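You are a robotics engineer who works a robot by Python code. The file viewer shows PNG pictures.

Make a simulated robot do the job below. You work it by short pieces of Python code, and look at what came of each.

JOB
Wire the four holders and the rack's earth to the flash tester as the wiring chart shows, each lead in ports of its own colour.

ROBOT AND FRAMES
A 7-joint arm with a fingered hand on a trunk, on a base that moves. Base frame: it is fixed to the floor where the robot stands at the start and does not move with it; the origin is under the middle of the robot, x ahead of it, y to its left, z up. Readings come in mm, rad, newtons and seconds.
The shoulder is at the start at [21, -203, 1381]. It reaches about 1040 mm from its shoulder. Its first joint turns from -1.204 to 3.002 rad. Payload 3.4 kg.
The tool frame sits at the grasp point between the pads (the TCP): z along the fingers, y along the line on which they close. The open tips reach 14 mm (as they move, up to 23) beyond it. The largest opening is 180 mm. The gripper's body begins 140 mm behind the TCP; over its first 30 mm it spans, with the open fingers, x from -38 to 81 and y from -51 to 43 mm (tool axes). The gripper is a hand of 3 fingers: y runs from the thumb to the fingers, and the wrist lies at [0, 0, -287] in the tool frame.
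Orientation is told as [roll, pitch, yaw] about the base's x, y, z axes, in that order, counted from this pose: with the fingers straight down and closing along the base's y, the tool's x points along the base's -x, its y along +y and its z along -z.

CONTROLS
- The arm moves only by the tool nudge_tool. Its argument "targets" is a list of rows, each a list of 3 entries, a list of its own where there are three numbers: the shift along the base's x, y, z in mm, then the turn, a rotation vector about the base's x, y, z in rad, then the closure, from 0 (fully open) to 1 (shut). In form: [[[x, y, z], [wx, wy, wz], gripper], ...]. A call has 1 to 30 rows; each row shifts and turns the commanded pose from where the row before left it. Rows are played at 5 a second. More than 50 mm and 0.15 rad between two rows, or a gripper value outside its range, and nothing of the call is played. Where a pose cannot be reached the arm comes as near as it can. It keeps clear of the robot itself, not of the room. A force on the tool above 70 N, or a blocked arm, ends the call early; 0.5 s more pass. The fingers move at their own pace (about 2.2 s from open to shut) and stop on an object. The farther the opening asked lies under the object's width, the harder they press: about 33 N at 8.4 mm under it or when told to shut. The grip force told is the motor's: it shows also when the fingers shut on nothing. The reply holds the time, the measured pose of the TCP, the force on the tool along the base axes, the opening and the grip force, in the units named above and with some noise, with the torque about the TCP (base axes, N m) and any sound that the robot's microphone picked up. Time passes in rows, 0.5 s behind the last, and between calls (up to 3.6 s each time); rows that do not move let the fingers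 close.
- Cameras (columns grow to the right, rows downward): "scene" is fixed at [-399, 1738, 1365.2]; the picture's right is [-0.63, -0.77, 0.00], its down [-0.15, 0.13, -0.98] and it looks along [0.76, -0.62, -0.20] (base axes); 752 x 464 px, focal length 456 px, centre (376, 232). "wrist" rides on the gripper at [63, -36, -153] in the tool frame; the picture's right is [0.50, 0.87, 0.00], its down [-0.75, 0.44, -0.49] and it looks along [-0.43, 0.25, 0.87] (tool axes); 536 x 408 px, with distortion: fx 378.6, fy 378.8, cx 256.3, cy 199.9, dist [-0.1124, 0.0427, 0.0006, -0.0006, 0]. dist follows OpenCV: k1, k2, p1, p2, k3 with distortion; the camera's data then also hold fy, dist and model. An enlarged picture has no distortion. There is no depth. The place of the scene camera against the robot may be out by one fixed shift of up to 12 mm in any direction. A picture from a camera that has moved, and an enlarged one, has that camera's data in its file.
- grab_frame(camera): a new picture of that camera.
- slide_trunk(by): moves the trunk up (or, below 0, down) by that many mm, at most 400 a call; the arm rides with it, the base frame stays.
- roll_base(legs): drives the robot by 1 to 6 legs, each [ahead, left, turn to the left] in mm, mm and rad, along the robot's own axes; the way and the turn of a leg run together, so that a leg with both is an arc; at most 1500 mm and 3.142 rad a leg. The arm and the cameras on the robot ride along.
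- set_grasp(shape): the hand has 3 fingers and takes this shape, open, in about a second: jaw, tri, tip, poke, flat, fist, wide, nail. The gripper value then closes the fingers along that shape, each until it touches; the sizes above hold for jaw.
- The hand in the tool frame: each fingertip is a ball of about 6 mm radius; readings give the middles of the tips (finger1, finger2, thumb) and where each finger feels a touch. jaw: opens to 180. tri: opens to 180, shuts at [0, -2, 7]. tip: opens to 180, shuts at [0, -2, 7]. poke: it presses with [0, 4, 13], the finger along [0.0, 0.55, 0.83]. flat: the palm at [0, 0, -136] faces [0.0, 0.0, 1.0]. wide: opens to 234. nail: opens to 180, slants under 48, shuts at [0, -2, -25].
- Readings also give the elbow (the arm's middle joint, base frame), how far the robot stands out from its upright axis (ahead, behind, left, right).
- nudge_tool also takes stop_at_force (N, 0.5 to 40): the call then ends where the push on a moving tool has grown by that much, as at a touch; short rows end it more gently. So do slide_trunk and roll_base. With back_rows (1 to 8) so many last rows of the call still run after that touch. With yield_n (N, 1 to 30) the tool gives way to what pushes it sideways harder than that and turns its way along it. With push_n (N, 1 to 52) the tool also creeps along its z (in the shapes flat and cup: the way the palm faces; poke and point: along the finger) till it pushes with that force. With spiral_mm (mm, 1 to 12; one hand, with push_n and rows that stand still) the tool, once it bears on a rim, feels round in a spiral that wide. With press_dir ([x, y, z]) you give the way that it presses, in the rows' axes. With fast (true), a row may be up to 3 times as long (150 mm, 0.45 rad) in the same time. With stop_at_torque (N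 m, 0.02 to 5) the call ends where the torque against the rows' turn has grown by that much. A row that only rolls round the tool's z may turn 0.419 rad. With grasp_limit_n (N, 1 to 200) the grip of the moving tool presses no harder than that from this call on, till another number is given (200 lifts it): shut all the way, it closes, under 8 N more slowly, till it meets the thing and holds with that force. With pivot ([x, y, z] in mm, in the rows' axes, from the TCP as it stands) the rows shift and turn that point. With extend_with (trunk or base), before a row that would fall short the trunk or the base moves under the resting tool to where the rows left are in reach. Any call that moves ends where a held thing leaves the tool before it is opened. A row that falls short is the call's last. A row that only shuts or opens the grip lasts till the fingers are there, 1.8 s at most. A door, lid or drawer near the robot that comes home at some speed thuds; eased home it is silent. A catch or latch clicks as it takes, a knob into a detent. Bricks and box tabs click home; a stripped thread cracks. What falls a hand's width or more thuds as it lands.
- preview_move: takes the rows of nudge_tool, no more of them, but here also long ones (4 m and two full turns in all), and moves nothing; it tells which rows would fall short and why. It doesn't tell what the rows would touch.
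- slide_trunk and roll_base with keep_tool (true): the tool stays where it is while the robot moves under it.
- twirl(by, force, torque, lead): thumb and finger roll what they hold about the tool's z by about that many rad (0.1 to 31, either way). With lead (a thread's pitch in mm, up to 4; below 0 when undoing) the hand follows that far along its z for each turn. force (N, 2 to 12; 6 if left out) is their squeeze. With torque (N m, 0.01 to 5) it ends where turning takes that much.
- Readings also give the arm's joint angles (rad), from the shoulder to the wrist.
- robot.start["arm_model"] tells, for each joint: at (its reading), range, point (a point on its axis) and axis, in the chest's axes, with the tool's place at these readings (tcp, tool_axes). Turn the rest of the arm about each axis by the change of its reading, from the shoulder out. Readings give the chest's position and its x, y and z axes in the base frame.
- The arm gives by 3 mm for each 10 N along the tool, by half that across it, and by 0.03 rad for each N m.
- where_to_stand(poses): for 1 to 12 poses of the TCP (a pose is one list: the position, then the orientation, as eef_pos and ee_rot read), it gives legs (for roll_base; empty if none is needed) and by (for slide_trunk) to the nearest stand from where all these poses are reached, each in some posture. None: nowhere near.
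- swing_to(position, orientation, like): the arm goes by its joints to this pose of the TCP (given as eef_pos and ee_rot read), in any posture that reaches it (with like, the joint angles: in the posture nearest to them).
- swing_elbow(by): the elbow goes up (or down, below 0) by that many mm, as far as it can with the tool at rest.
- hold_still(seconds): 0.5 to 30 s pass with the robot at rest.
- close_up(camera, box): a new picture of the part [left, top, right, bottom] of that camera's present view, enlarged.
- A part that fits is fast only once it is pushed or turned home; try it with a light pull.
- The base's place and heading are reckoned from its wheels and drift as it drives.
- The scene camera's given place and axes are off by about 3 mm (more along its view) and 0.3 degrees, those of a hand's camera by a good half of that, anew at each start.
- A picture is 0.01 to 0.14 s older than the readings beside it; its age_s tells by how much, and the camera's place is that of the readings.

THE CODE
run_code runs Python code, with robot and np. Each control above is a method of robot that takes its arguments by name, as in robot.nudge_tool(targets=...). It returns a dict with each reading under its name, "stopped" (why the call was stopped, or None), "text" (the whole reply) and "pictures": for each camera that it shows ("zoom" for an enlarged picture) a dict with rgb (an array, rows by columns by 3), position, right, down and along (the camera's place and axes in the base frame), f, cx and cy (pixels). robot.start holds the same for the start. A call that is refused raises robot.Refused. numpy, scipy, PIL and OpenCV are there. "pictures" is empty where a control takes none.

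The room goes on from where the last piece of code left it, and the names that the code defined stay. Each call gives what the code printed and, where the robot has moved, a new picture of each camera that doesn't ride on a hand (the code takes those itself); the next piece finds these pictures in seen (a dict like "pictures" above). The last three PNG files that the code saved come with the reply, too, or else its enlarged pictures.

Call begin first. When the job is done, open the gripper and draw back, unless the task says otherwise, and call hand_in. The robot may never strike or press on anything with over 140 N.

Request:
begin()

```text
The code runs in /workdir/runs/start0.
time: 0.0
eef_pos: [363.5, -415.8, 1165.1]
ee_rot: [-0.004, 0.001, -0.001]
force: [0.4, 0.5, -1.2]
torque: [-0.01, 0.02, 0.01]
width: 180.0
grip_force: 0.0
shape: jaw
fingertips: [[83.3, 48.3, 6.7], [-82.7, 47.5, 7.2], [0.5, -95.5, 7.4]]
joint angles: [1.307, -0.384, 1.091, 2.351, 1.487, 2.011, -0.354]
elbow: [378.4, -87.1, 1294.9]
trunk travel left (down, up): [-487.0, 55.0]
robot x, y, heading: [-0.6, -2.0, -0.002]
stands out: [456.0, 281.0, 261.0, 518.0]
chest position: [3.6, 1.9, 1381.1]
chest axes: [[1.0, 0.0, -0.0042], [0.0, 1.0, -0.0034], [0.0042, 0.0034, 1.0]]
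at 0 s; pictures: scene
```

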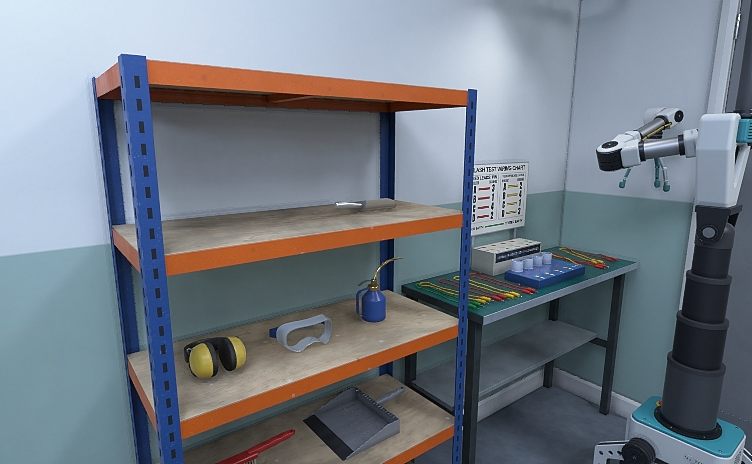

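```python
from PIL import Image
import cv2, json
def save(p,name):
    Image.fromarray(np.asarray(p['rgb']).astype('uint8')).save(name)
r=robot.close_up(camera='scene',box=[455,150,555,240]); save(r['pictures']['zoom'],'a.png')
r=robot.close_up(camera='scene',box=[400,220,650,340]); save(r['pictures']['zoom'],'b.png')
r=robot.grab_frame(camera='wrist'); save(r['pictures']['wrist'],'c.png')
print({k:v for k,v in r['pictures']['wrist'].items() if k!='rgb'})
print(robot.start.keys()); print(robot.start['arm_model'])
```

```text
{'position': array([ 300.3, -451.2, 1320.4]), 'right': array([-0.4998,  0.8661, -0.0028]), 'down': array([0.7533, 0.4363, 0.4921]), 'along': array([ 0.4275,  0.2437, -0.8705]), 'f': 378.6, 'cx': 256.3, 'cy': 199.9, 'fy': 378.8, 'dist': array([-0.1124,  0.0427,  0.0006, -0.0006,  0.    ]), 'model': 'radial', 'age_s': 0.026}
dict_keys(['stopped', 'text', 'time', 'eef_pos', 'ee_rot', 'force', 'torque', 'width', 'grip_force', 'shape', 'fingertips', 'joint angles', 'elbow', 'trunk travel left (down, up)', 'robot x, y, heading', 'stands out', 'chest position', 'chest axes', 'pictures', 'arm_model'])
{'at': [1.30708, -0.38345, 1.09153, 2.35043, 1.48685, 2.01114, -0.35465], 'range': [[-1.15192, 2.96706], [-0.40143, 2.56563], [-2.56563, 2.56563], [0.03491, 2.51327], [-2.86234, 2.86234], [-2.00713, 2.00713], [-3.00197, 3.00197]], 'point': [[16.5, -130.6, 0.1], [16.6, -205.5, -0.1], [120.0, -162.2, -27.6], [375.4, -87.6, -80.3], [369.8, -194.3, -29.8], [355.4, -422.5, 72.3], [355.8, -422.4, 17.3]], 'axis': [[0.0, -1.0, -0.0034], [-0.2583, 0.0033, -0.9661], [0.8959, 0.375, -0.2383], [-0.0625, -0.4246, -0.9032], [-0.3171, -0.8497, 0.4214], [0.9378, -0.3472, 0.0054], [0.007, 0.0032, -1.0]], 'slides': [False, False, False, False, False, False, False], 'tcp': [357.4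, -421.6, -214.9], 'tool_axes': [[-1.0, 0.0, -0.007], [0.0, 1.0, 0.0032], [0.007, 0.0032, -1.0]]}
at 0 s; pictures: a.png, b.png, c.png
```

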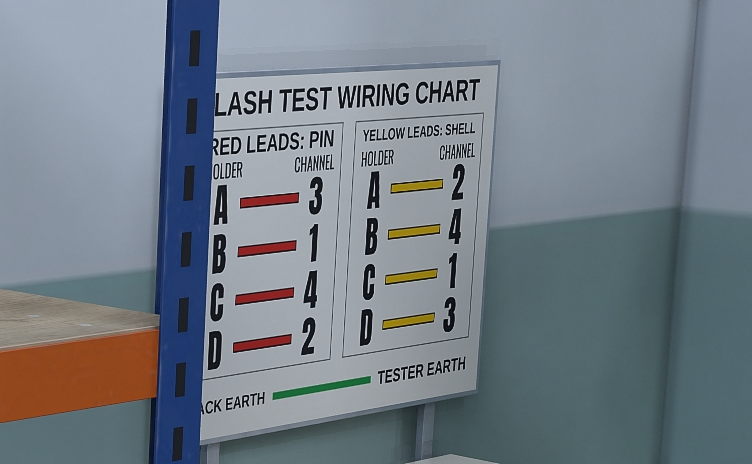

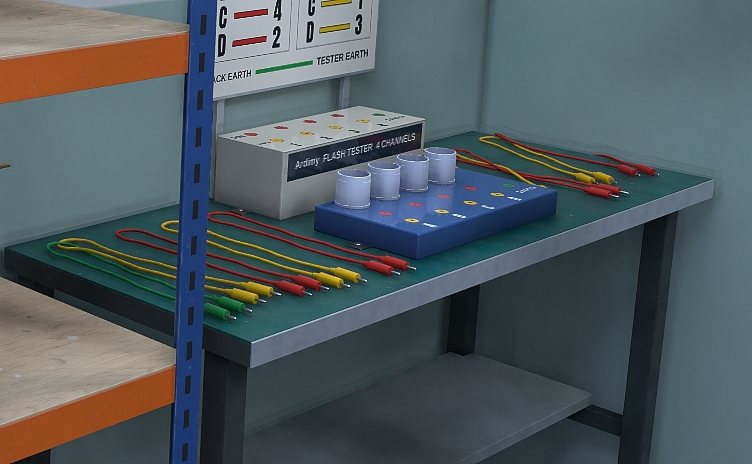

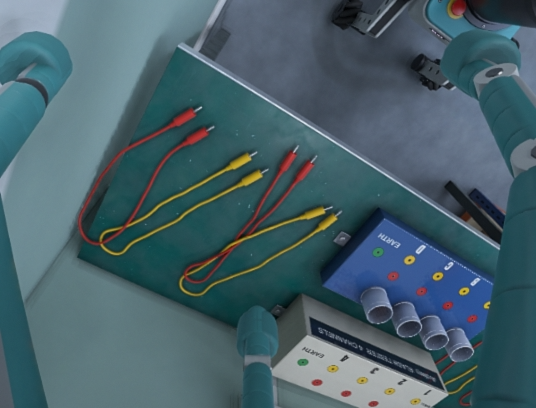

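```python
import time
from scipy.spatial.transform import Rotation as Rot
R0=np.diag([-1.,1,-1])
def rpy2R(e): return Rot.from_euler('xyz',e).as_matrix()@R0
def R2rpy(R): return Rot.from_matrix(R@R0.T).as_euler('xyz')
def ray(p,u,v):
    fx=p['f']; fy=p.get('fy',fx)
    if 'dist' in p and p['dist'] is not None:
        K=np.array([[fx,0,p['cx']],[0,fy,p['cy']],[0,0,1.]])
        x,y=cv2.undistortPoints(np.array([[[u,v]]],float),K,np.array(p['dist'],float))[0,0]
    else:
        x,y=(u-p['cx'])/fx,(v-p['cy'])/fy
    d=x*np.array(p['right'])+y*np.array(p['down'])+np.array(p['along'])
    return np.array(p['position'],float),d/np.linalg.norm(d)
def onz(p,u,v,z):
    o,d=ray(p,u,v); return o+d*(z-o[2])/d[2]
def proj(p,X):
    X=np.atleast_2d(np.array(X,float))-np.array(p['position'])
    c=np.stack([X@np.array(p['right']),X@np.array(p['down']),X@np.array(p['along'])],1)
    x=c[:,0]/c[:,2]; y=c[:,1]/c[:,2]
    if 'dist' in p and p['dist'] is not None:
        k1,k2,p1,p2,k3=p['dist']; r2=x*x+y*y; s=1+k1*r2+k2*r2**2+k3*r2**3
        x,y=x*s+2*p1*x*y+p2*(r2+2*x*x), y*s+p1*(r2+2*y*y)+2*p2*x*y
    return np.stack([p['cx']+p['f']*x,p['cy']+p.get('fy',p['f'])*y],1)
def tri(obs):
    A=np.zeros((3,3));b=np.zeros(3);rs=[]
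    for p,u,v in obs:
        o,d=ray(p,u,v); M=np.eye(3)-np.outer(d,d); A+=M;b+=M@o; rs.append((o,M))
    X=np.linalg.solve(A,b)
    return X,[float(np.linalg.norm(M@(X-o))) for o,M in rs]
np.set_printoptions(precision=3,suppress=True,linewidth=150)
w0=r['pictures']['wrist']
r=robot.close_up(camera='scene',box=[400,260,540,330]); z1=r['pictures']['zoom']; save(z1,'a.png')
r=robot.close_up(camera='scene',box=[470,230,620,305]); z2=r['pictures']['zoom']; save(z2,'b.png')
r=robot.close_up(camera='wrist',box=[150,90,360,250]); z3=r['pictures']['zoom']; save(z3,'c.png')
print({k:v for k,v in z3.items() if k!='rgb'}, z3['rgb'].shape)
print(robot.start['pictures'].keys())
print([m for m in dir(robot) if not m.startswith('_')])
```

```text
{'position': array([ 300.3, -451.2, 1320.4]), 'right': array([-0.5  ,  0.866, -0.003]), 'down': array([0.753, 0.436, 0.492]), 'along': array([ 0.427,  0.244, -0.871]), 'f': 948.8, 'cx': 271.1, 'cy': 280.9, 'age_s': 0.026} (408, 536, 3)
dict_keys(['scene', 'wrist'])
['Refused', 'start']
at 0 s; pictures: a.png, b.png, c.png
```

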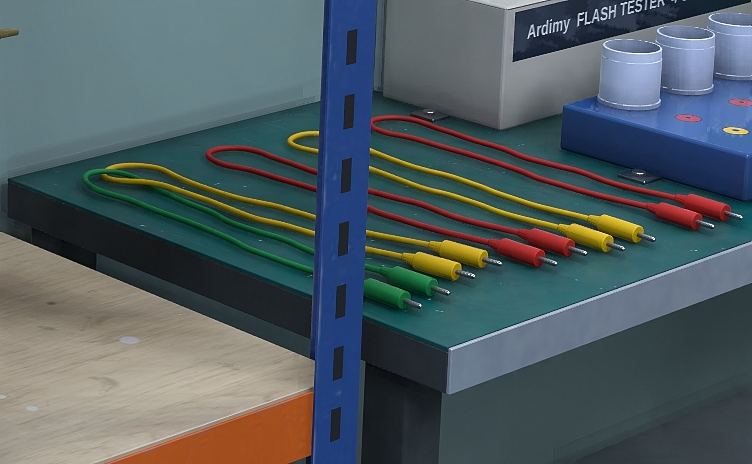

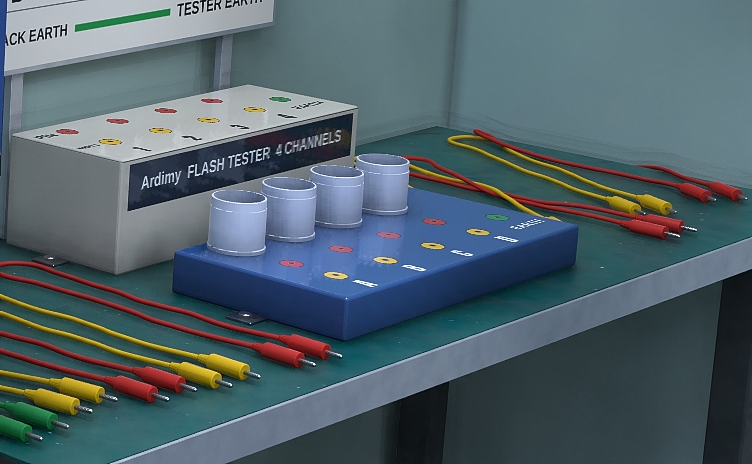

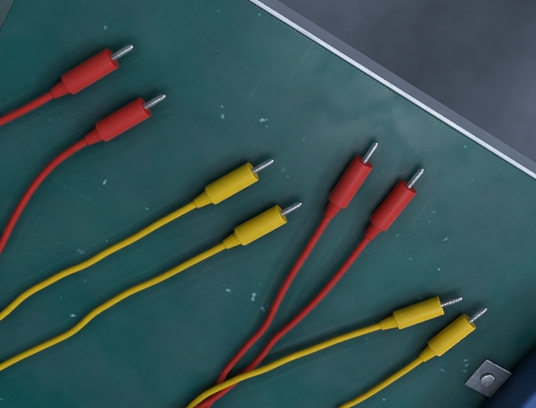

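```python
sc=robot.start['pictures']['scene']
print('rack E',tri([(w0,378,251),(z2,497,217)]))
print('tester E',tri([(w0,303,362),(z2,280,99)]))
print('corner',tri([(w0,181,44),(sc,637,262)]))
print('holder D top',tri([(w0,378,314),(z2,383,160)]))
print('pin',tri([(z3,133,46),(z2,746,196)]))
X=tri([(w0,181,44),(sc,637,262)])[0]
for uv in [(448,348),(8,180),(415,305),(448,291),(500,263),(745,217)]: print(uv,onz(z1,*uv,X[2]))
```

```text
rack E (array([527.33 , -95.878, 838.092]), [6.274796803141878, 6.274796803142088])
tester E (array([ 748.22 , -101.413,  902.685]), [4.277420953748557, 4.277420953748412])
corner (array([ 409.027, -504.56 ,  805.469]), [7.720669021095805, 7.720669021095747])
holder D top (array([607.767, -43.259, 881.327]), [4.8127320027371585, 4.812732002737478])
pin (array([ 467.497, -444.462,  811.254]), [6.131805523911093, 6.1318055239110585])
(448, 348) [453.189 590.893 805.469]
(8, 180) [858.527 577.477 805.469]
(415, 305) [510.881 549.2   805.469]
(448, 291) [513.134 513.146 805.469]
(500, 263) [523.717 444.68  805.469]
(745, 217) [472.164 236.088 805.469]
at 0 s; pictures: none, as the robot has not moved
```

```python
S={'last':robot.start,'g':0.0}
def upd(r):
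    if 'eef_pos' in r: S['last']=r
    return r
def pose(r=None):
    r=r or S['last']; return np.array(r['eef_pos'],float),rpy2R(r['ee_rot'])
def brief(r=None):
    r=r or S['last']
    print('t',r['time'],'pos',r['eef_pos'],'rot',r['ee_rot'],'F',r['force'],'T',r['torque'],'w',r['width'],'gf',r['grip_force'],'q',r['joint angles'],'stop',r['stopped'])
def mkrows(p0,Ra,p1,Rb,g,step=40,astep=0.12):
    dp=np.array(p1,float)-p0; rv=Rot.from_matrix(Rb@Ra.T).as_rotvec()
    n=int(max(1,np.ceil(np.linalg.norm(dp)/step),np.ceil(np.linalg.norm(rv)/astep)))
    return [[(dp/n).tolist(),(rv/n).tolist(),float(g)] for _ in range(n)]
def move(p1=None,R1=None,g=None,step=40,astep=0.12,**kw):
    p0,Ra=pose()
    if p1 is None: p1=p0
    if R1 is None: R1=Ra
    if g is not None: S['g']=g
    rows=mkrows(p0,Ra,p1,R1,S['g'],step,astep)
    for i in range(0,len(rows),30):
        r=upd(robot.nudge_tool(targets=rows[i:i+30],**kw))
        if r['stopped']: print('STOPPED',r['stopped']); break
    return r
def grab(name=None):
    p=robot.grab_frame(camera='wrist')['pictures']['wrist']
    if name: save(p,name)
    return p
def zoom(cam,box,name=None):
    p=robot.close_up(camera=cam,box=[float(b) for b in box])['pictures']['zoom']
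    if name: save(p,name)
    return p
p0,Ra=pose()
print(robot.preview_move(targets=[[[120,380,0],[0,0,0],0]])['text'])
r=move([480,-40,1165]); print(r['text'])
w1=grab('a.png')
```

```text
would fall short: row 1 (row 1: joint 2, 6 at its end (1 is at the shoulder); short by 386.0 mm and 0.0 rad; another posture of the arm reaches the last pose; with extend_with the robot looks for a place from which the rows are in reach)
fingertips at the last pose, as now bent (base frame): [[399.0, 5.0, 1157.0], [565.0, 5.0, 1158.0], [482.0, -139.0, 1157.0]]
time: 1.8
eef_pos: [365.2, -408.7, 1164.1]
ee_rot: [-0.002, 0.003, -0.001]
force: [0.0, 0.9, -0.1]
torque: [0.02, 0.0, -0.02]
width: 180.0
grip_force: 0.0
shape: jaw
fingertips: [[83.3, 48.3, 6.7], [-82.7, 47.5, 7.2], [0.5, -95.5, 7.4]]
joint angles: [1.304, -0.41, 1.08, 2.36, 1.48, 2.012, -0.337]
elbow: [375.5, -72.5, 1298.5]
out of reach, approached as far as the arm can: row 1 (row 1: joint 2, 6 at its end (1 is at the shoulder); short by 27.0 mm and 0.0 rad)
joints allow a turn about the tool's z of: [3.316, -2.618]
trunk travel left (down, up): [-487.0, 55.0]
robot x, y, heading: [-0.9, -0.7, -0.001]
stands out: [458.0, 281.0, 262.0, 512.0]
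chest position: [3.8, -0.7, 1381.6]
chest axes: [[1.0, 0.0, -0.0043], [0.0, 1.0, -0.0004], [0.0043, 0.0004, 1.0]]
at 2 s; pictures: scene, a.png
```

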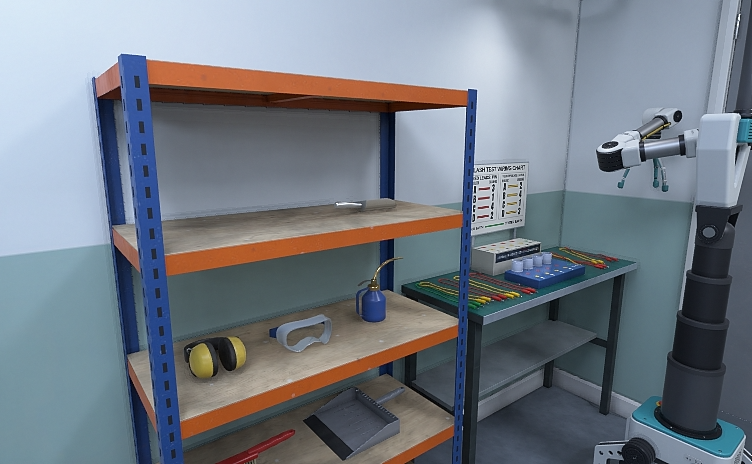

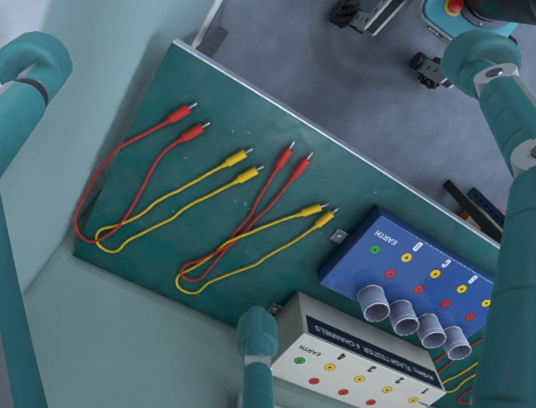

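```python
AM=robot.start['arm_model']
Q0=np.array(AM['at']); RNG=np.array(AM['range']); PT=np.array(AM['point']); AX=np.array(AM['axis']); AX/=np.linalg.norm(AX,axis=1)[:,None]
TCP0=np.array(AM['tcp']); TA=np.array(AM['tool_axes']).T
u_,_,v_=np.linalg.svd(TA); TA=u_@v_
def rod(a,t):
    K=np.array([[0,-a[2],a[1]],[a[2],0,-a[0]],[-a[1],a[0],0]]); return np.eye(3)+np.sin(t)*K+(1-np.cos(t))*K@K
def fk(q,full=False):
    R=np.eye(3);t=np.zeros(3);pts=[];axs=[]
    for i in range(7):
        pts.append(R@PT[i]+t); axs.append(R@AX[i])
        Ri=rod(AX[i],q[i]-Q0[i]); t=t+R@(PT[i]-Ri@PT[i]); R=R@Ri
    if full: return R@TCP0+t,R@TA,np.array(pts),np.array(axs)
    return R@TCP0+t,R@TA
def chest(r=None):
    r=r or S['last']; return np.array(r['chest position'],float),np.array(r['chest axes'],float).T
c,C=chest(); p,R=fk(np.array(S['last']['joint angles'])); print(c+C@p,R2rpy(C@R))
for sh in ['jaw','tip','tri','nail']:
    r=upd(robot.set_grasp(shape=sh))
    print(sh,r['width'],r['fingertips'])
    for g in [0.5,0.7,0.8,0.9,1.0]:
        r=upd(robot.nudge_tool(targets=[[[0,0,0],[0,0,0],g]]))
        print('  ',g,r['width'],r['grip_force'],r['fingertips'])
        if g==0.9:
            globals()['im_'+sh]=(grab(),zoom('scene',[610,130,690,200]))
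    r=upd(robot.nudge_tool(targets=[[[0,0,0],[0,0,0],0.5]]))
S['g']=0.5
def tile(ps,name,cols=2,size=None):
    ims=[np.asarray(p['rgb'] if isinstance(p,dict) else p).astype('uint8') for p in ps]
    if size: ims=[cv2.resize(i,size,interpolation=cv2.INTER_AREA) for i in ims]
    h=max(i.shape[0] for i in ims); w=max(i.shape[1] for i in ims)
    rows=(len(ims)+cols-1)//cols
    out=np.zeros((rows*h,cols*w,3),'uint8')
    for k,i in enumerate(ims): out[(k//cols)*h:(k//cols)*h+i.shape[0],(k%cols)*w:(k%cols)*w+i.shape[1]]=i
    Image.fromarray(out).save(name)
tile([im_jaw[0],im_tip[0],im_tri[0],im_nail[0]],'a.png')
tile([im_jaw[1],im_tip[1],im_tri[1],im_nail[1]],'b.png')
```

```text
[ 362.605 -412.683 1166.23 ] [ 0.002 -0.003 -0.001]
jaw 180.0 [[83.3, 48.3, 6.7], [-82.7, 47.5, 7.2], [0.5, -95.5, 7.4]]
   0.5 90.1 0.0 [[43.6, 25.9, 7.3], [-43.7, 26.5, 7.7], [0.2, -51.7, 7.2]]
   0.7 52.5 0.0 [[28.5, 16.3, 7.1], [-28.8, 16.1, 7.5], [-0.5, -32.6, 7.0]]
   0.8 35.2 0.0 [[21.0, 11.7, 6.6], [-20.7, 11.8, 6.7], [0.0, -24.6, 8.3]]
   0.9 15.7 0.0 [[12.8, 7.1, 6.5], [-12.6, 7.2, 6.7], [0.0, -15.3, 8.3]]
   1.0 0.0 33.0 [[2.6, 4.5, 7.1], [-2.2, 4.2, 7.0], [-0.5, -1.0, 4.2]]
tip 179.2 [[83.3, 48.6, 7.3], [-83.1, 48.3, 6.4], [0.3, -95.8, 6.8]]
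   0.5 89.5 0.1 [[45.0, 25.6, 6.7], [-44.9, 26.4, 7.3], [0.7, -50.8, 6.7]]
   0.7 54.5 0.1 [[28.8, 16.8, 7.1], [-29.1, 16.1, 7.3], [0.3, -32.7, 6.7]]
   0.8 36.1 0.1 [[21.3, 11.7, 7.5], [-20.8, 11.5, 7.2], [-0.4, -24.6, 7.6]]
   0.9 18.7 0.1 [[12.8, 8.4, 7.2], [-13.5, 7.9, 7.3], [0.4, -15.2, 7.5]]
   1.0 0.0 32.8 [[1.4, 3.4, 6.4], [-4.0, 3.4, 6.2], [-0.2, -0.8, 4.5]]
tri 178.4 [[83.1, 48.1, 7.6], [-82.8, 47.7, 6.2], [0.6, -96.0, 6.3]]
   0.5 89.5 0.1 [[43.7, 26.9, 6.9], [-43.7, 25.8, 7.6], [0.3, -50.7, 7.1]]
   0.7 54.1 0.1 [[29.1, 17.7, 6.6], [-28.7, 15.2, 6.4], [0.3, -32.6, 7.0]]
   0.8 35.9 0.1 [[20.8, 11.4, 7.4], [-20.8, 12.6, 6.7], [0.6, -24.3, 7.2]]
   0.9 18.2 0.1 [[12.9, 7.9, 7.3], [-13.6, 6.8, 6.9], [-0.1, -15.1, 7.2]]
   1.0 0.0 33.1 [[3.6, 5.6, 6.8], [-4.0, 3.4, 6.5], [-0.3, -0.1, 3.8]]
nail 178.9 [[83.1, 47.9, 6.6], [-82.4, 48.2, 7.2], [-0.2, -95.8, 7.0]]
   0.5 89.2 0.0 [[43.9, 26.3, 6.7], [-44.4, 25.8, 6.1], [0.1, -50.7, 7.3]]
   0.7 54.1 0.1 [[29.1, 17.5, -16.4], [-29.3, 16.8, -17.1], [0.0, -32.4, -17.3]]
   0.8 35.5 0.0 [[20.8, 11.8, -24.6], [-21.5, 12.0, -25.5], [-0.2, -25.1, -25.1]]
   0.9 17.2 0.1 [[12.8, 7.7, -24.4], [-13.2, 6.7, -25.1], [0.1, -14.7, -25.2]]
   1.0 0.0 33.5 [[3.9, 3.2, -26.5], [-3.5, 3.7, -25.1], [0.4, -1.6, -27.6]]
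at 44 s; pictures: scene, a.png, b.png
```

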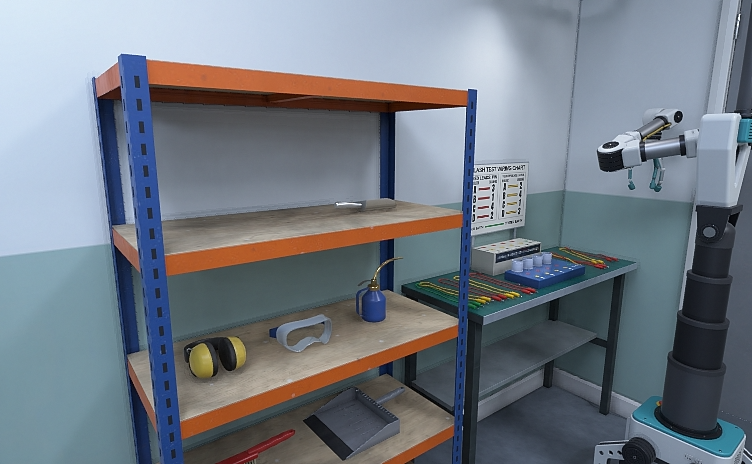

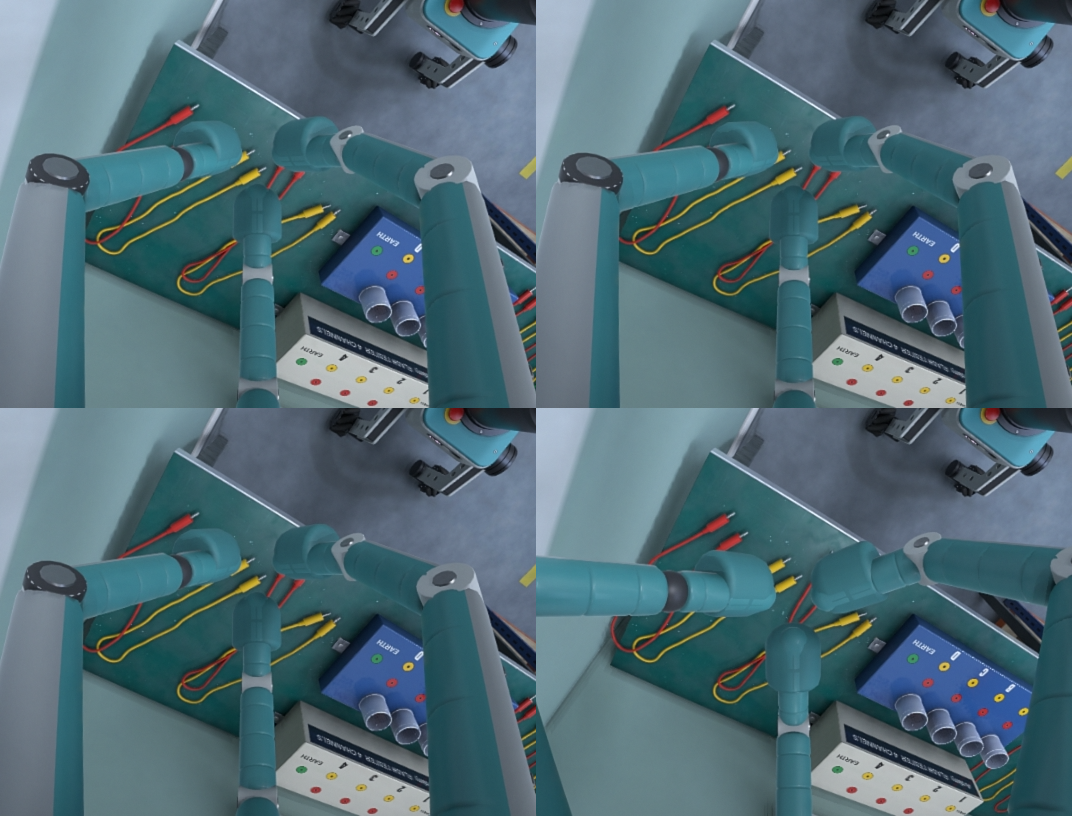

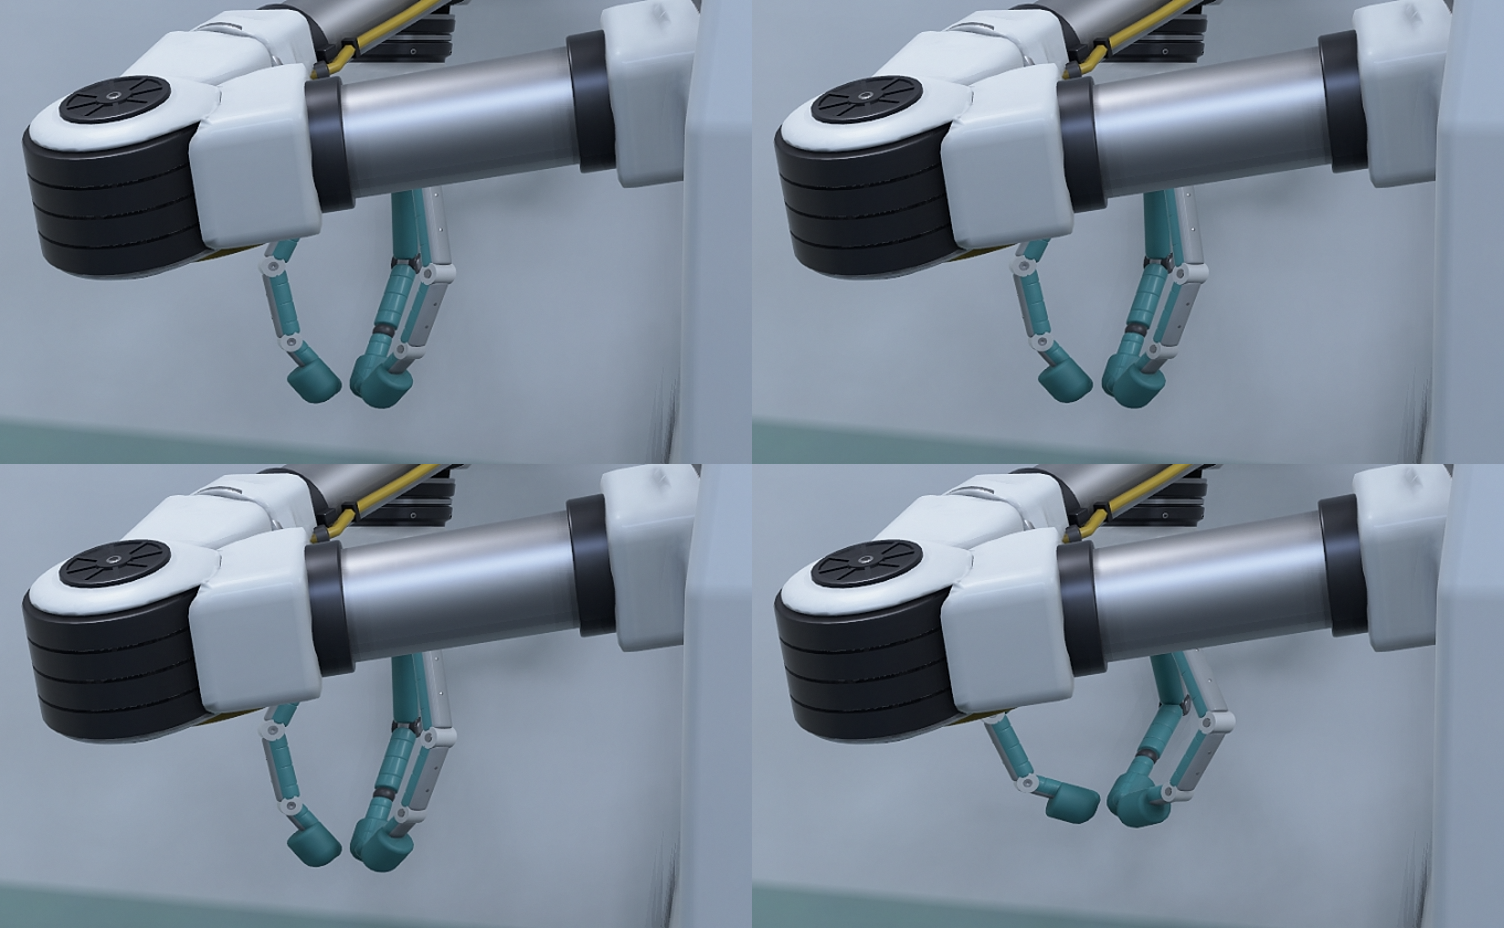

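```python
r=upd(robot.set_grasp(shape='jaw')); S['g']=0.0
def ik1(pc,Rc,q,iters=120,center=0.15):
    q=np.array(q,float); mid=RNG.mean(1); hw=(RNG[:,1]-RNG[:,0])/2
    for k in range(iters):
        p,R,pts,axs=fk(q,True)
        e=np.r_[(pc-p)/300,Rot.from_matrix(Rc@R.T).as_rotvec()]
        J=np.vstack([np.cross(axs,p-pts).T/300,axs.T])
        Ji=J.T@np.linalg.inv(J@J.T+1e-4*np.eye(6))
        s=(q-mid)/hw
        dq=Ji@e
        if k<iters-8: dq+= (np.eye(7)-Ji@J)@(-center*s**5*hw)
        m=np.abs(dq).max()
        if m>0.3: dq*=0.3/m
        q=np.clip(q+dq,RNG[:,0],RNG[:,1])
        if m<1e-4: break
    p,R=fk(q)
    err=np.linalg.norm(pc-p)+300*np.linalg.norm(Rot.from_matrix(Rc@R.T).as_rotvec())
    return q,err
def margin(q): return float(np.minimum(q-RNG[:,0],RNG[:,1]-q).min())
def ik(p,R,n=14,ch=None,seed=0,q0=None):
    c,C=ch or chest(); pc=C.T@(np.array(p,float)-c); Rc=C.T@R
    rs=np.random.RandomState(seed); out=[]
    for i in range(n):
        q=rs.uniform(RNG[:,0],RNG[:,1]) if (i>0 or q0 is None) else q0
        q,err=ik1(pc,Rc,q)
        if err<1.5 and not any(np.abs(q-o[1]).max()<0.3 for o in out):
            pts=fk(q,True)[2]; out.append((margin(q),q,c+C@pts[3],c+C@pts[5]))
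    return sorted(out,key=lambda o:-o[0])
for o in ik([480,-40,1080],R0): print(o)
s=zoom('scene',[540,150,752,464],'a.png')
s2=zoom('scene',[400,280,752,464],'b.png')
w=zoom('wrist',[0,0,536,408],'c.png')
```

```text
(0.4320023863000575, array([ 1.63 ,  0.557, -1.674,  2.081,  1.577, -1.49 , -0.049]), array([ 364.341, -388.816, 1395.63 ]), array([ 479.998,  -39.997, 1367.203]))
(0.27734947875473637, array([ 1.707,  0.516, -1.788,  1.69 , -1.474,  1.414,  2.725]), array([ 369.116, -375.245, 1419.606]), array([ 480.058,  -40.148, 1367.204]))
at 44 s; pictures: scene, a.png, b.png, c.png
```

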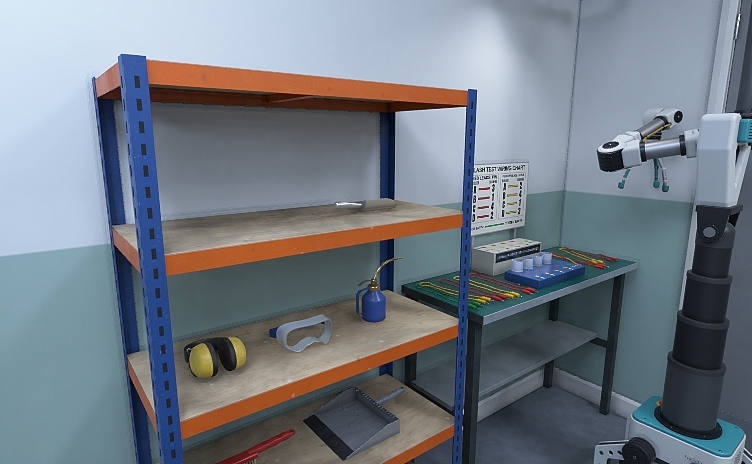

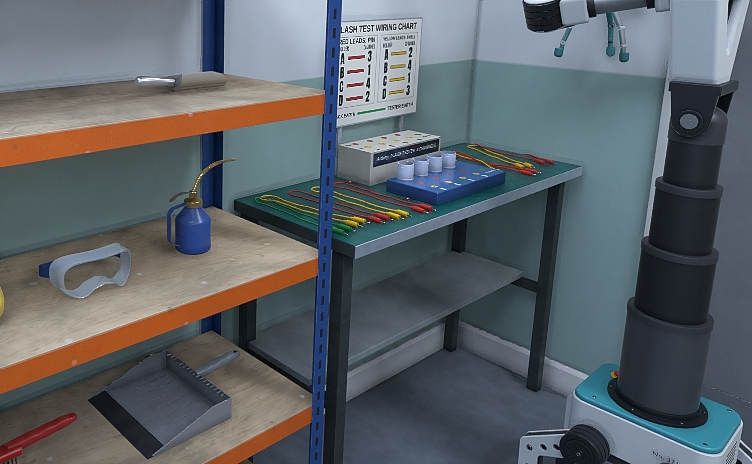

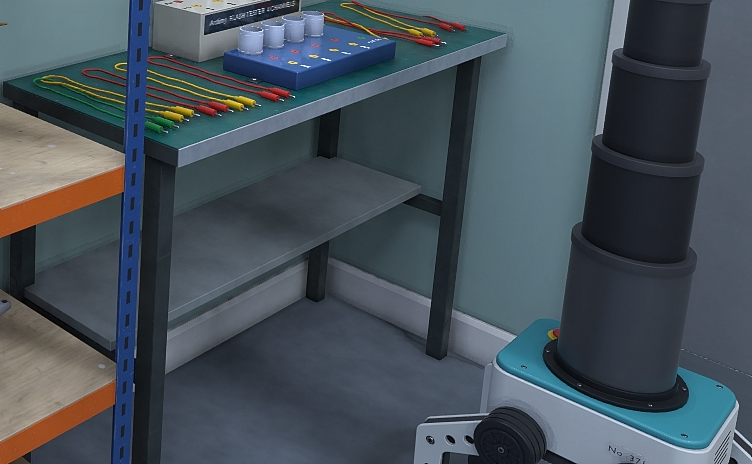

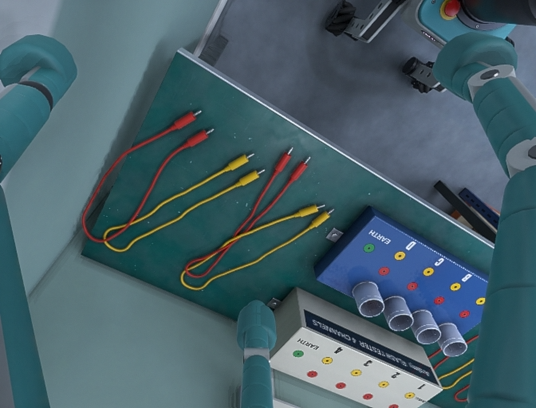

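```python
print('right wall floor',onz(s2,480,366,0),onz(s2,380,321,0))
print('back wall floor',onz(s2,200,355,0),onz(s2,295,301,0))
print('leg FR',onz(s2,437,357,0),'leg BR',onz(s2,316,301,0))
print('wrist: leg',onz(w,205,57,0),onz(w,225,40,0),'wall',onz(w,205,40,0),onz(w,228,3,0))
print('wheel',onz(w,335,32,0),onz(w,408,70,0),'shelf post',onz(w,440,185,0),onz(w,465,192,0))
print('room corner',tri([(sc,565,190),(w,28,300)]))
print('chart corner', [ (lambda o,d:o+d*(860-o[0])/d[0])(*ray(sc,*uv)) for uv in [(529,162),(526,226),(472,236)]])
print(robot.where_to_stand(poses=[[780,100,920,0,0,0],[500,-100,860,0,0,0],[780,-100,1000,0,0,0]])['text'])
```

```text
right wall floor [ 395.672 -522.445    0.   ] [ 638.832 -525.924    0.   ]
back wall floor [838.243 -51.922   0.   ] [ 827.758 -445.242    0.   ]
leg FR [ 475.991 -480.824    0.   ] leg BR [ 792.754 -487.918    0.   ]
wrist: leg [ 537.033 -512.206    0.   ] [ 454.052 -477.069    0.   ] wall [ 488.256 -536.103    0.   ] [ 351.494 -519.868    0.   ]
wheel [ 245.804 -166.941    0.   ] [214.584 130.467   0.   ] shelf post [494.615 560.924   0.   ] [465.988 676.879   0.   ]
room corner (array([ 749.192, -510.049, 1060.394]), [68.3417876403288, 68.34178764032855])
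chart corner [array([ 860.   , -256.536, 1258.38 ]), array([ 860.   , -267.466,  940.462]), array([860.   , 154.562, 945.941])]
legs: [[225.0, 75.0, 0.0]]
by: 0.0
at 44 s; pictures: scene
```

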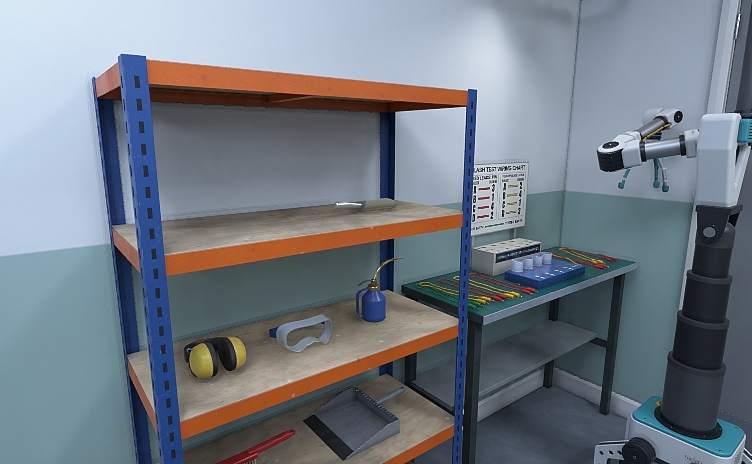

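```python
r=upd(robot.roll_base(legs=[[0,230,0]])); print(r['text'])
w2=grab('a.png')
sol=ik([450,0,1100],R0)
for o in sol: print(o)
```

```text
time: 46.5
eef_pos: [364.7, -185.2, 1162.2]
ee_rot: [0.002, 0.002, -0.002]
force: [-0.7, -0.2, -0.1]
torque: [0.02, 0.0, 0.0]
width: 180.1
grip_force: 0.0
shape: jaw
fingertips: [[83.7, 47.7, 6.7], [-83.7, 48.2, 6.3], [0.3, -96.6, 7.4]]
joint angles: [1.302, -0.408, 1.08, 2.36, 1.48, 2.011, -0.339]
elbow: [376.1, 157.2, 1300.7]
trunk travel left (down, up): [-487.0, 55.0]
robot x, y, heading: [-0.5, 233.1, -0.001]
stands out: [458.0, 270.0, 261.0, 518.0]
chest position: [4.0, 223.6, 1380.9]
chest axes: [[1.0, -0.0007, -0.0045], [0.0007, 1.0, 0.0049], [0.0045, -0.0049, 1.0]]
(0.45688360245259707, array([ 1.657,  1.022, -1.656,  1.897, -1.539,  1.55 ,  2.442]), array([ 247.512, -293.882, 1393.435]), array([ 450.032,   -0.158, 1387.202]))
(0.22993876798003132, array([ 1.615,  1.056, -1.596,  2.283,  1.591, -1.574, -0.344]), array([ 237.521, -301.159, 1385.477]), array([ 450.025,    0.001, 1387.202]))
(0.09682318861341432, array([-0.722,  2.469,  0.393,  1.924, -1.05 ,  0.921,  2.251]), array([ 246.699, -214.062, 1589.2  ]), array([ 450.013,   -0.159, 1387.206]))
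at 47 s; pictures: scene, a.png
```

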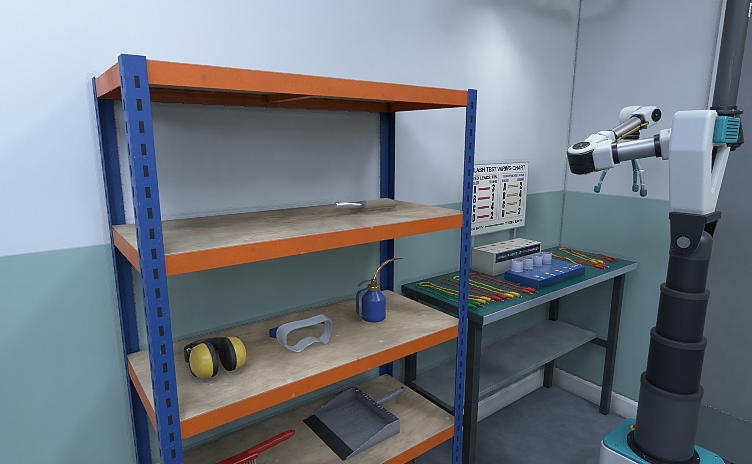

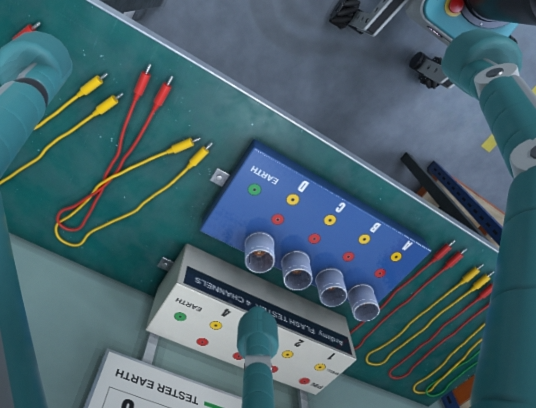

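```python
r=upd(robot.nudge_tool(targets=[[[0,0,0],[0,0,0],0.6]])); S['g']=0.6
sol=ik([470,0,1100],R0)
for o in sol: print(o)
q=[o[1] for o in sol if o[1][5]<0][0]
try:
    r=upd(robot.swing_to(position=[470,0,1100],orientation=[0,0,0],like=q.tolist())); print(r['text'])
except robot.Refused as e: print('refused',e)
```

```text
(0.4625497346682952, array([ 1.655,  0.995, -1.66 ,  1.828, -1.537,  1.545,  2.4  ]), array([ 255.296, -285.019, 1395.373]), array([ 470.026,   -0.149, 1387.204]))
(0.29720048690818857, array([ 1.613,  1.028, -1.598,  2.216,  1.589, -1.57 , -0.384]), array([ 245.698, -292.456, 1386.969]), array([ 470.025,    0.009, 1387.204]))
(0.08651965033013154, array([-0.758,  2.479,  0.411,  1.857, -1.026,  0.936,  2.208]), array([ 255.353, -207.417, 1584.46 ]), array([ 470.007,   -0.149, 1387.208]))
refused it found no way there; nothing moved
at 49 s; pictures: scene
```

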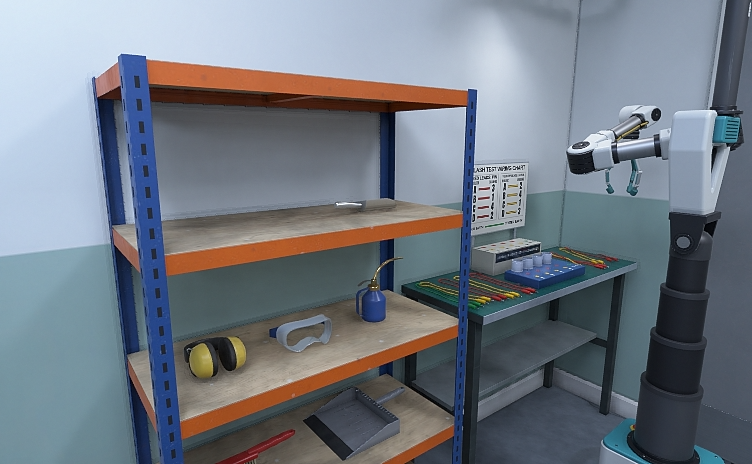

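```python
BOX={'table':([410,-515,760],[860,595,806]),'rack':([440,-150,800],[640,190,890]),'tester':([660,-160,800],[800,170,905]),
 'chart':([780,-200,900],[860,250,1260]),'backwall':([845,-600,0],[1000,2000,2500]),'rightwall':([-1000,-700,0],[1000,-535,2500]),
 'shelf':([420,610,0],[860,1600,1700])}
def boxd(P,b):
    lo,hi=np.array(b[0]),np.array(b[1]); return np.linalg.norm(np.maximum(np.maximum(lo-P,P-hi),0),axis=1)
def armpts(q,ch=None):
    c,C=ch or chest(); p,R,pts,axs=fk(q,True)
    sh,el,wr=pts[1],pts[3],pts[5]
    P=[];rad=[]
    for t in np.linspace(0.3,1,5): P.append(sh+(el-sh)*t); rad.append(75)
    for t in np.linspace(0.15,1,7): P.append(el+(wr-el)*t); rad.append(65)
    for z,rr in [(-240,55),(-190,55),(-150,55),(-100,55),(-60,48)]: P.append(p+R@np.array([0,0,z])); rad.append(rr)
    P.append(p+R@np.array([63,-36,-165])); rad.append(28)
    P.append(p+R@np.array([0,0,-10])); rad.append(25)
    return c+np.array(P)@C.T,np.array(rad,float)
def clear(q,ch=None,skip=0,detail=False):
    P,rad=armpts(q,ch); c,C=ch or chest()
    if skip: P=P[:-skip]; rad=rad[:-skip]
    d={k:float((boxd(P,b)-rad).min()) for k,b in BOX.items()}
    d['self']=float((np.hypot(P[3:,0]-c[0],P[3:,1]-c[1])-rad[3:]-140).min())
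    return d if detail else min(d.values())
def segclear(a,b,ch=None,**k):
    n=int(np.abs(a-b).max()/0.06)+2
    return min(clear(a+(b-a)*t,ch,**k) for t in np.linspace(0,1,n))
qa=np.array(S['last']['joint angles']); qb=q
for t in np.linspace(0,1,11):
    qq=qa+(qb-qa)*t; c,C=chest(); p,R=fk(qq); print(round(t,1),c+C@p,R[:,2],{k:round(v) for k,v in clear(qq,detail=True).items() if v<150})
```

```text
0.0 [ 361.665 -183.948 1165.336] [ 0.007  0.002 -1.   ] {'self': 109}
0.1 [ 326.704 -341.343 1315.029] [-0.03  -0.576 -0.817] {'self': 137}
0.2 [ 253.02  -405.428 1531.018] [-0.194 -0.921 -0.338] {'rightwall': 114}
0.3 [ 169.964 -338.18  1750.918] [-0.419 -0.876  0.24 ] {}
0.4 [ 122.946 -153.11  1904.353] [-0.571 -0.452  0.685] {'self': 131}
0.5 [ 147.088   86.034 1941.362] [-0.538  0.17   0.825] {'self': 41}
0.6 [ 244.241  291.33  1851.009] [-0.309  0.726  0.614] {'self': 72}
0.7 [ 377.656  388.897 1663.377] [0.008 0.99  0.142] {}
0.8 [ 488.447  350.028 1436.058] [ 0.242  0.88  -0.409] {}
0.9 [ 525.168  199.811 1232.318] [ 0.249  0.483 -0.839] {}
1.0 [ 470.013   -0.009 1099.991] [ 0.004 -0.003 -1.   ] {}
at 49 s; pictures: none, as the robot has not moved
```

```python
def pathinfo(qs):
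    L=0;zmax=0;cl=1e9;prev=None;c,C=chest()
    for a,b in zip(qs[:-1],qs[1:]):
        for t in np.linspace(0,1,9):
            qq=a+(b-a)*t; p=c+C@fk(qq)[0]; zmax=max(zmax,p[2]); cl=min(cl,clear(qq))
            if prev is not None: L+=np.linalg.norm(p-prev)
            prev=p
    return L,zmax,cl
rs=np.random.RandomState(1)
def cost(v):
    L,zm,cl=pathinfo([qa,v[0],v[1],qb]); return L+2*max(0,zm-1500)+30*max(0,100-cl)
v=np.array([qa+(qb-qa)/3,qa+2*(qb-qa)/3]); cb=cost(v); t0=time.time()
while time.time()-t0<25:
    v2=np.clip(v+rs.randn(2,7)*rs.choice([0.05,0.15,0.4])*(rs.rand(2,7)<0.4),RNG[:,0]+0.15,RNG[:,1]-0.15); c2=cost(v2)
    if c2<cb: v,cb=v2,c2
print(v,cb,pathinfo([qa,v[0],v[1],qb]))
path=[]
for a,b in zip([qa,v[0],v[1]],[v[0],v[1],qb]):
    n=int(np.abs(a-b).max()/0.5)+1
    for t in np.linspace(0,1,n+1)[1:]:
        qq=a+(b-a)*t; path.append(qq); c,C=chest(); p,R,pts,_=fk(qq,True); print(qq,c+C@p,R[:,2],c+C@pts[3],round(clear(qq)))
```

```text
[[ 0.384  0.306 -0.802  1.901  1.245  1.857 -1.63 ]
 [ 0.22   1.469 -0.772  2.258  1.413  0.167 -0.087]] 1112.60394893385 (np.float64(1112.60394893385), np.float64(1369.3150105399748), 100.50627202217146)
[ 1.074 -0.234  0.607  2.247  1.419  1.973 -0.662] [ 359.356 -273.953 1258.289] [-0.175 -0.474 -0.863] [ 364.989   92.909 1223.223] 120
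[ 0.844 -0.054  0.138  2.132  1.361  1.935 -0.984] [ 396.099 -274.043 1348.035] [-0.296 -0.846 -0.444] [ 327.872   38.394 1148.422] 116
[ 0.614  0.126 -0.332  2.016  1.303  1.896 -1.307] [ 465.762 -188.28  1363.894] [-0.186 -0.975  0.126] [ 264.719  -15.495 1084.255] 106
[ 0.384  0.306 -0.802  1.901  1.245  1.857 -1.63 ] [ 506.627  -55.877 1260.144] [ 0.196 -0.796  0.573] [ 179.804  -71.113 1041.378] 103
[ 0.343  0.597 -0.794  1.99   1.287  1.435 -1.244] [ 560.448  -47.377 1314.547] [ 0.434 -0.374  0.82 ] [ 151.648 -174.712 1074.771] 125
[ 0.302  0.887 -0.787  2.079  1.329  1.012 -0.858] [ 594.984   -3.562 1306.154] [0.644 0.131 0.754] [ 118.325 -261.868 1136.578] 138
[ 0.261  1.178 -0.779  2.169  1.371  0.589 -0.472] [ 594.944   28.939 1231.189] [0.755 0.535 0.378] [  84.736 -325.241 1221.846] 135
[ 0.22   1.469 -0.772  2.258  1.413  0.167 -0.087] [ 546.624    9.83  1120.28 ] [ 0.707  0.684 -0.181] [  55.297 -359.494 1323.299] 101
[ 0.569  1.359 -0.978  2.248  1.457 -0.267 -0.161] [ 536.872   63.067 1079.162] [ 0.528  0.734 -0.426] [  92.129 -349.41  1297.633] 111
[ 0.917  1.249 -1.185  2.237  1.501 -0.701 -0.235] [ 510.068   94.919 1055.511] [ 0.293  0.678 -0.674] [ 145.888 -334.442 1296.441] 126
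[ 1.265  1.138 -1.392  2.227  1.545 -1.136 -0.31 ] [ 482.521   75.743 1055.46 ] [ 0.093  0.431 -0.897] [ 202.38  -315.236 1326.45 ] 145
[ 1.613  1.028 -1.598  2.216  1.589 -1.57  -0.384] [ 470.013   -0.009 1099.991] [ 0.004 -0.003 -1.   ] [ 245.698 -292.456 1386.969] 168
at 49 s; pictures: none, as the robot has not moved
```

```python
def swingq(qq):
    c,C=chest(); p,R=fk(qq)
    r=upd(robot.swing_to(position=(c+C@p).tolist(),orientation=R2rpy(C@R).tolist(),like=[float(x) for x in qq]))
    return r
for qq in path:
    try:
        r=swingq(qq)
    except robot.Refused as e:
        print('refused',e); break
    dq=np.array(r['joint angles'])-qq; print(r['eef_pos'],r['elbow'],dq,r['stopped'])
    if r['stopped'] or np.abs(dq).max()>0.5: break
w3=grab('a.png')
```

```text
[359.3, -273.6, 1258.1] [372.7, 152.3, 1285.1] [ 0.174 -0.162  0.198 -0.001 -0.086 -0.245  0.032] None
[396.4, -274.1, 1347.8] [240.4, 159.5, 1669.8] [ 1.713 -0.354  2.344 -0.285 -1.93  -0.952  1.6  ] None
at 54 s; pictures: scene, a.png
```

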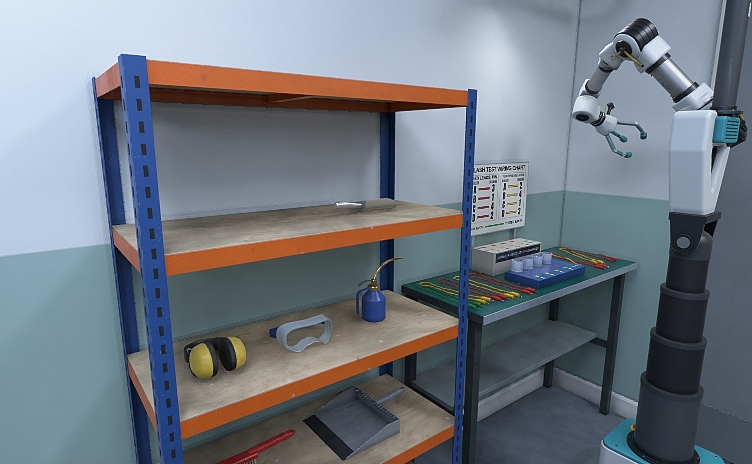

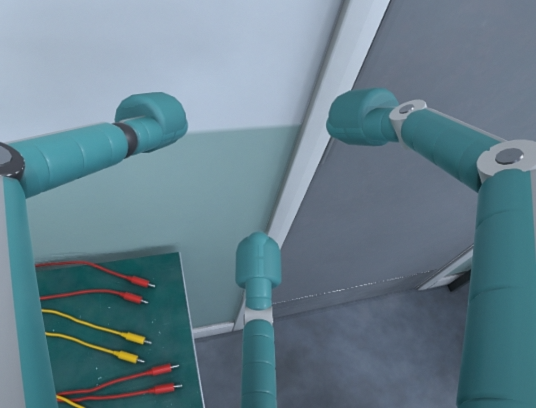

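```python
print(S['last']['text'])
for k in [11,10,9,8,7,6,5]:
    qq=path[k]
    try:
        r=swingq(qq); print(k,r['text']); print(np.array(r['joint angles'])-qq); break
    except robot.Refused as e:
        print(k,'refused',e)
```

```text
time: 54.3
eef_pos: [396.4, -274.1, 1347.8]
ee_rot: [-0.617, 0.996, 0.531]
force: [0.3, -0.5, -0.1]
torque: [0.01, -0.02, -0.02]
width: 72.0
grip_force: 0.1
shape: jaw
fingertips: [[37.0, 20.8, 7.2], [-36.6, 21.0, 6.8], [-0.7, -42.2, 6.6]]
joint angles: [2.557, -0.408, 2.482, 1.847, -0.569, 0.983, 0.616]
elbow: [240.4, 159.5, 1669.8]
trunk travel left (down, up): [-487.0, 55.0]
robot x, y, heading: [-0.6, 233.2, -0.001]
stands out: [542.0, 270.0, 261.0, 539.0]
chest position: [2.6, 226.3, 1380.5]
chest axes: [[1.0, -0.0008, -0.0043], [0.0008, 1.0, 0.0024], [0.0043, -0.0024, 1.0]]
11 refused it found no way there; nothing moved
10 refused it found no way there; nothing moved
9 refused it found no way there; nothing moved
8 refused it found no way there; nothing moved
7 time: 64.9
eef_pos: [545.6, 7.8, 1117.7]
ee_rot: [1.384, 0.195, -0.838]
force: [-0.6, -0.4, -0.1]
torque: [0.0, -0.02, -0.01]
width: 72.0
grip_force: 0.0
shape: jaw
fingertips: [[37.0, 20.8, 7.2], [-36.6, 21.0, 6.8], [-0.7, -42.2, 6.6]]
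joint angles: [0.159, 1.473, -0.716, 2.26, 1.377, 0.173, -0.056]
elbow: [52.8, -356.4, 1325.5]
trunk travel left (down, up): [-487.0, 55.0]
robot x, y, heading: [-0.5, 233.2, -0.001]
stands out: [590.0, 270.0, 261.0, 666.0]
chest position: [1.6, 220.8, 1379.5]
chest axes: [[1.0, -0.0008, -0.0032], [0.0008, 1.0, 0.0058], [0.0032, -0.0058, 1.0]]
[-0.061  0.004  0.056  0.002 -0.036  0.006  0.031]
at 65 s; pictures: scene
```

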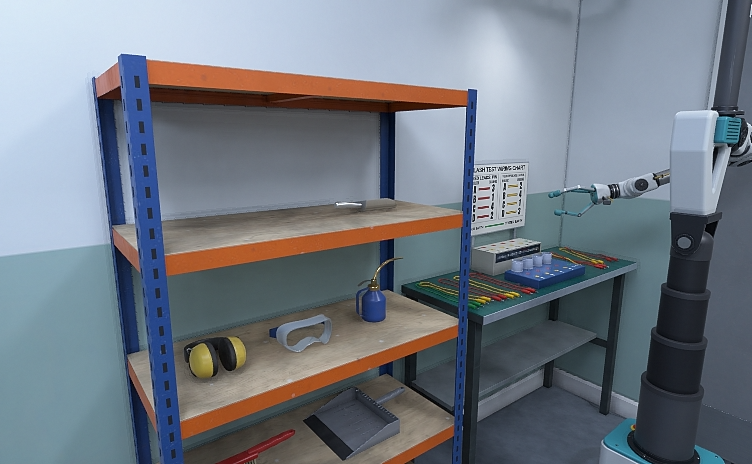

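```python
def preview(p1,R1,step=40,astep=0.12):
    p0,Ra=pose(); dp=np.array(p1,float)-p0; rv=Rot.from_matrix(R1@Ra.T).as_rotvec()
    return robot.preview_move(targets=[[dp.tolist(),rv.tolist(),S['g']]])['text']
c,C=chest()
for k in [8,9,10,11]:
    p,R=fk(path[k]); p=c+C@p; R=C@R
    t=preview(p,R); print(t[:200])
    if 'fall short:' in t: break
    r=move(p,R); brief(); print(r['elbow'])
w3=grab('a.png')
```

```text
every row is in reach
fingertips at the last pose, as now bent (base frame): [[518.0, 94.0, 1100.0], [576.0, 48.0, 1091.0], [524.0, 55.0, 1038.0]]
t 66.4 pos [534.7, 60.4, 1078.8] rot [1.128, 0.14, -0.685] F [0.0, 0.9, 0.7] T [0.0, 0.0, 0.02] w 72.0 gf 0.0 q [1.244, 1.388, -1.894, 2.093, 0.14, 0.131, 1.11] stop None
[112.5, -341.8, 1340.8]
every row is in reach
fingertips at the last pose, as now bent (base frame): [[486.0, 124.0, 1067.0], [552.0, 92.0, 1063.0], [497.0, 71.0, 1018.0]]
t 67.8 pos [509.1, 90.1, 1053.0] rot [0.836, 0.06, -0.463] F [0.5, -0.2, -0.5] T [0.01, 0.03, 0.02] w 72.0 gf 0.1 q [1.759, 1.204, -2.311, 1.916, -0.749, 0.387, 1.991] stop None
[184.6, -322.7, 1389.3]
every row is in reach
fingertips at the last pose, as now bent (base frame): [[450.0, 101.0, 1058.0], [522.0, 86.0, 1058.0], [474.0, 38.0, 1029.0]]
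t 69.1 pos [482.0, 70.0, 1054.5] rot [0.462, 0.003, -0.218] F [-0.2, -0.4, -0.1] T [-0.01, 0.04, -0.01] w 72.0 gf 0.0 q [1.855, 1.077, -2.185, 1.861, -1.19, 0.834, 2.334] stop None
[221.7, -297.6, 1427.3]
every row is in reach
fingertips at the last pose, as now bent (base frame): [[431.0, 18.0, 1091.0], [505.0, 19.0, 1090.0], [468.0, -45.0, 1090.0]]
t 70.8 pos [466.8, -3.0, 1098.2] rot [0.002, 0.001, 0.001] F [0.4, 0.5, -1.0] T [0.01, 0.04, 0.0] w 72.0 gf 0.1 q [2.018, 0.946, -2.155, 1.85, -1.379, 1.302, 2.372] stop None
[250.5, -268.0, 1477.2]
at 71 s; pictures: scene, a.png
```

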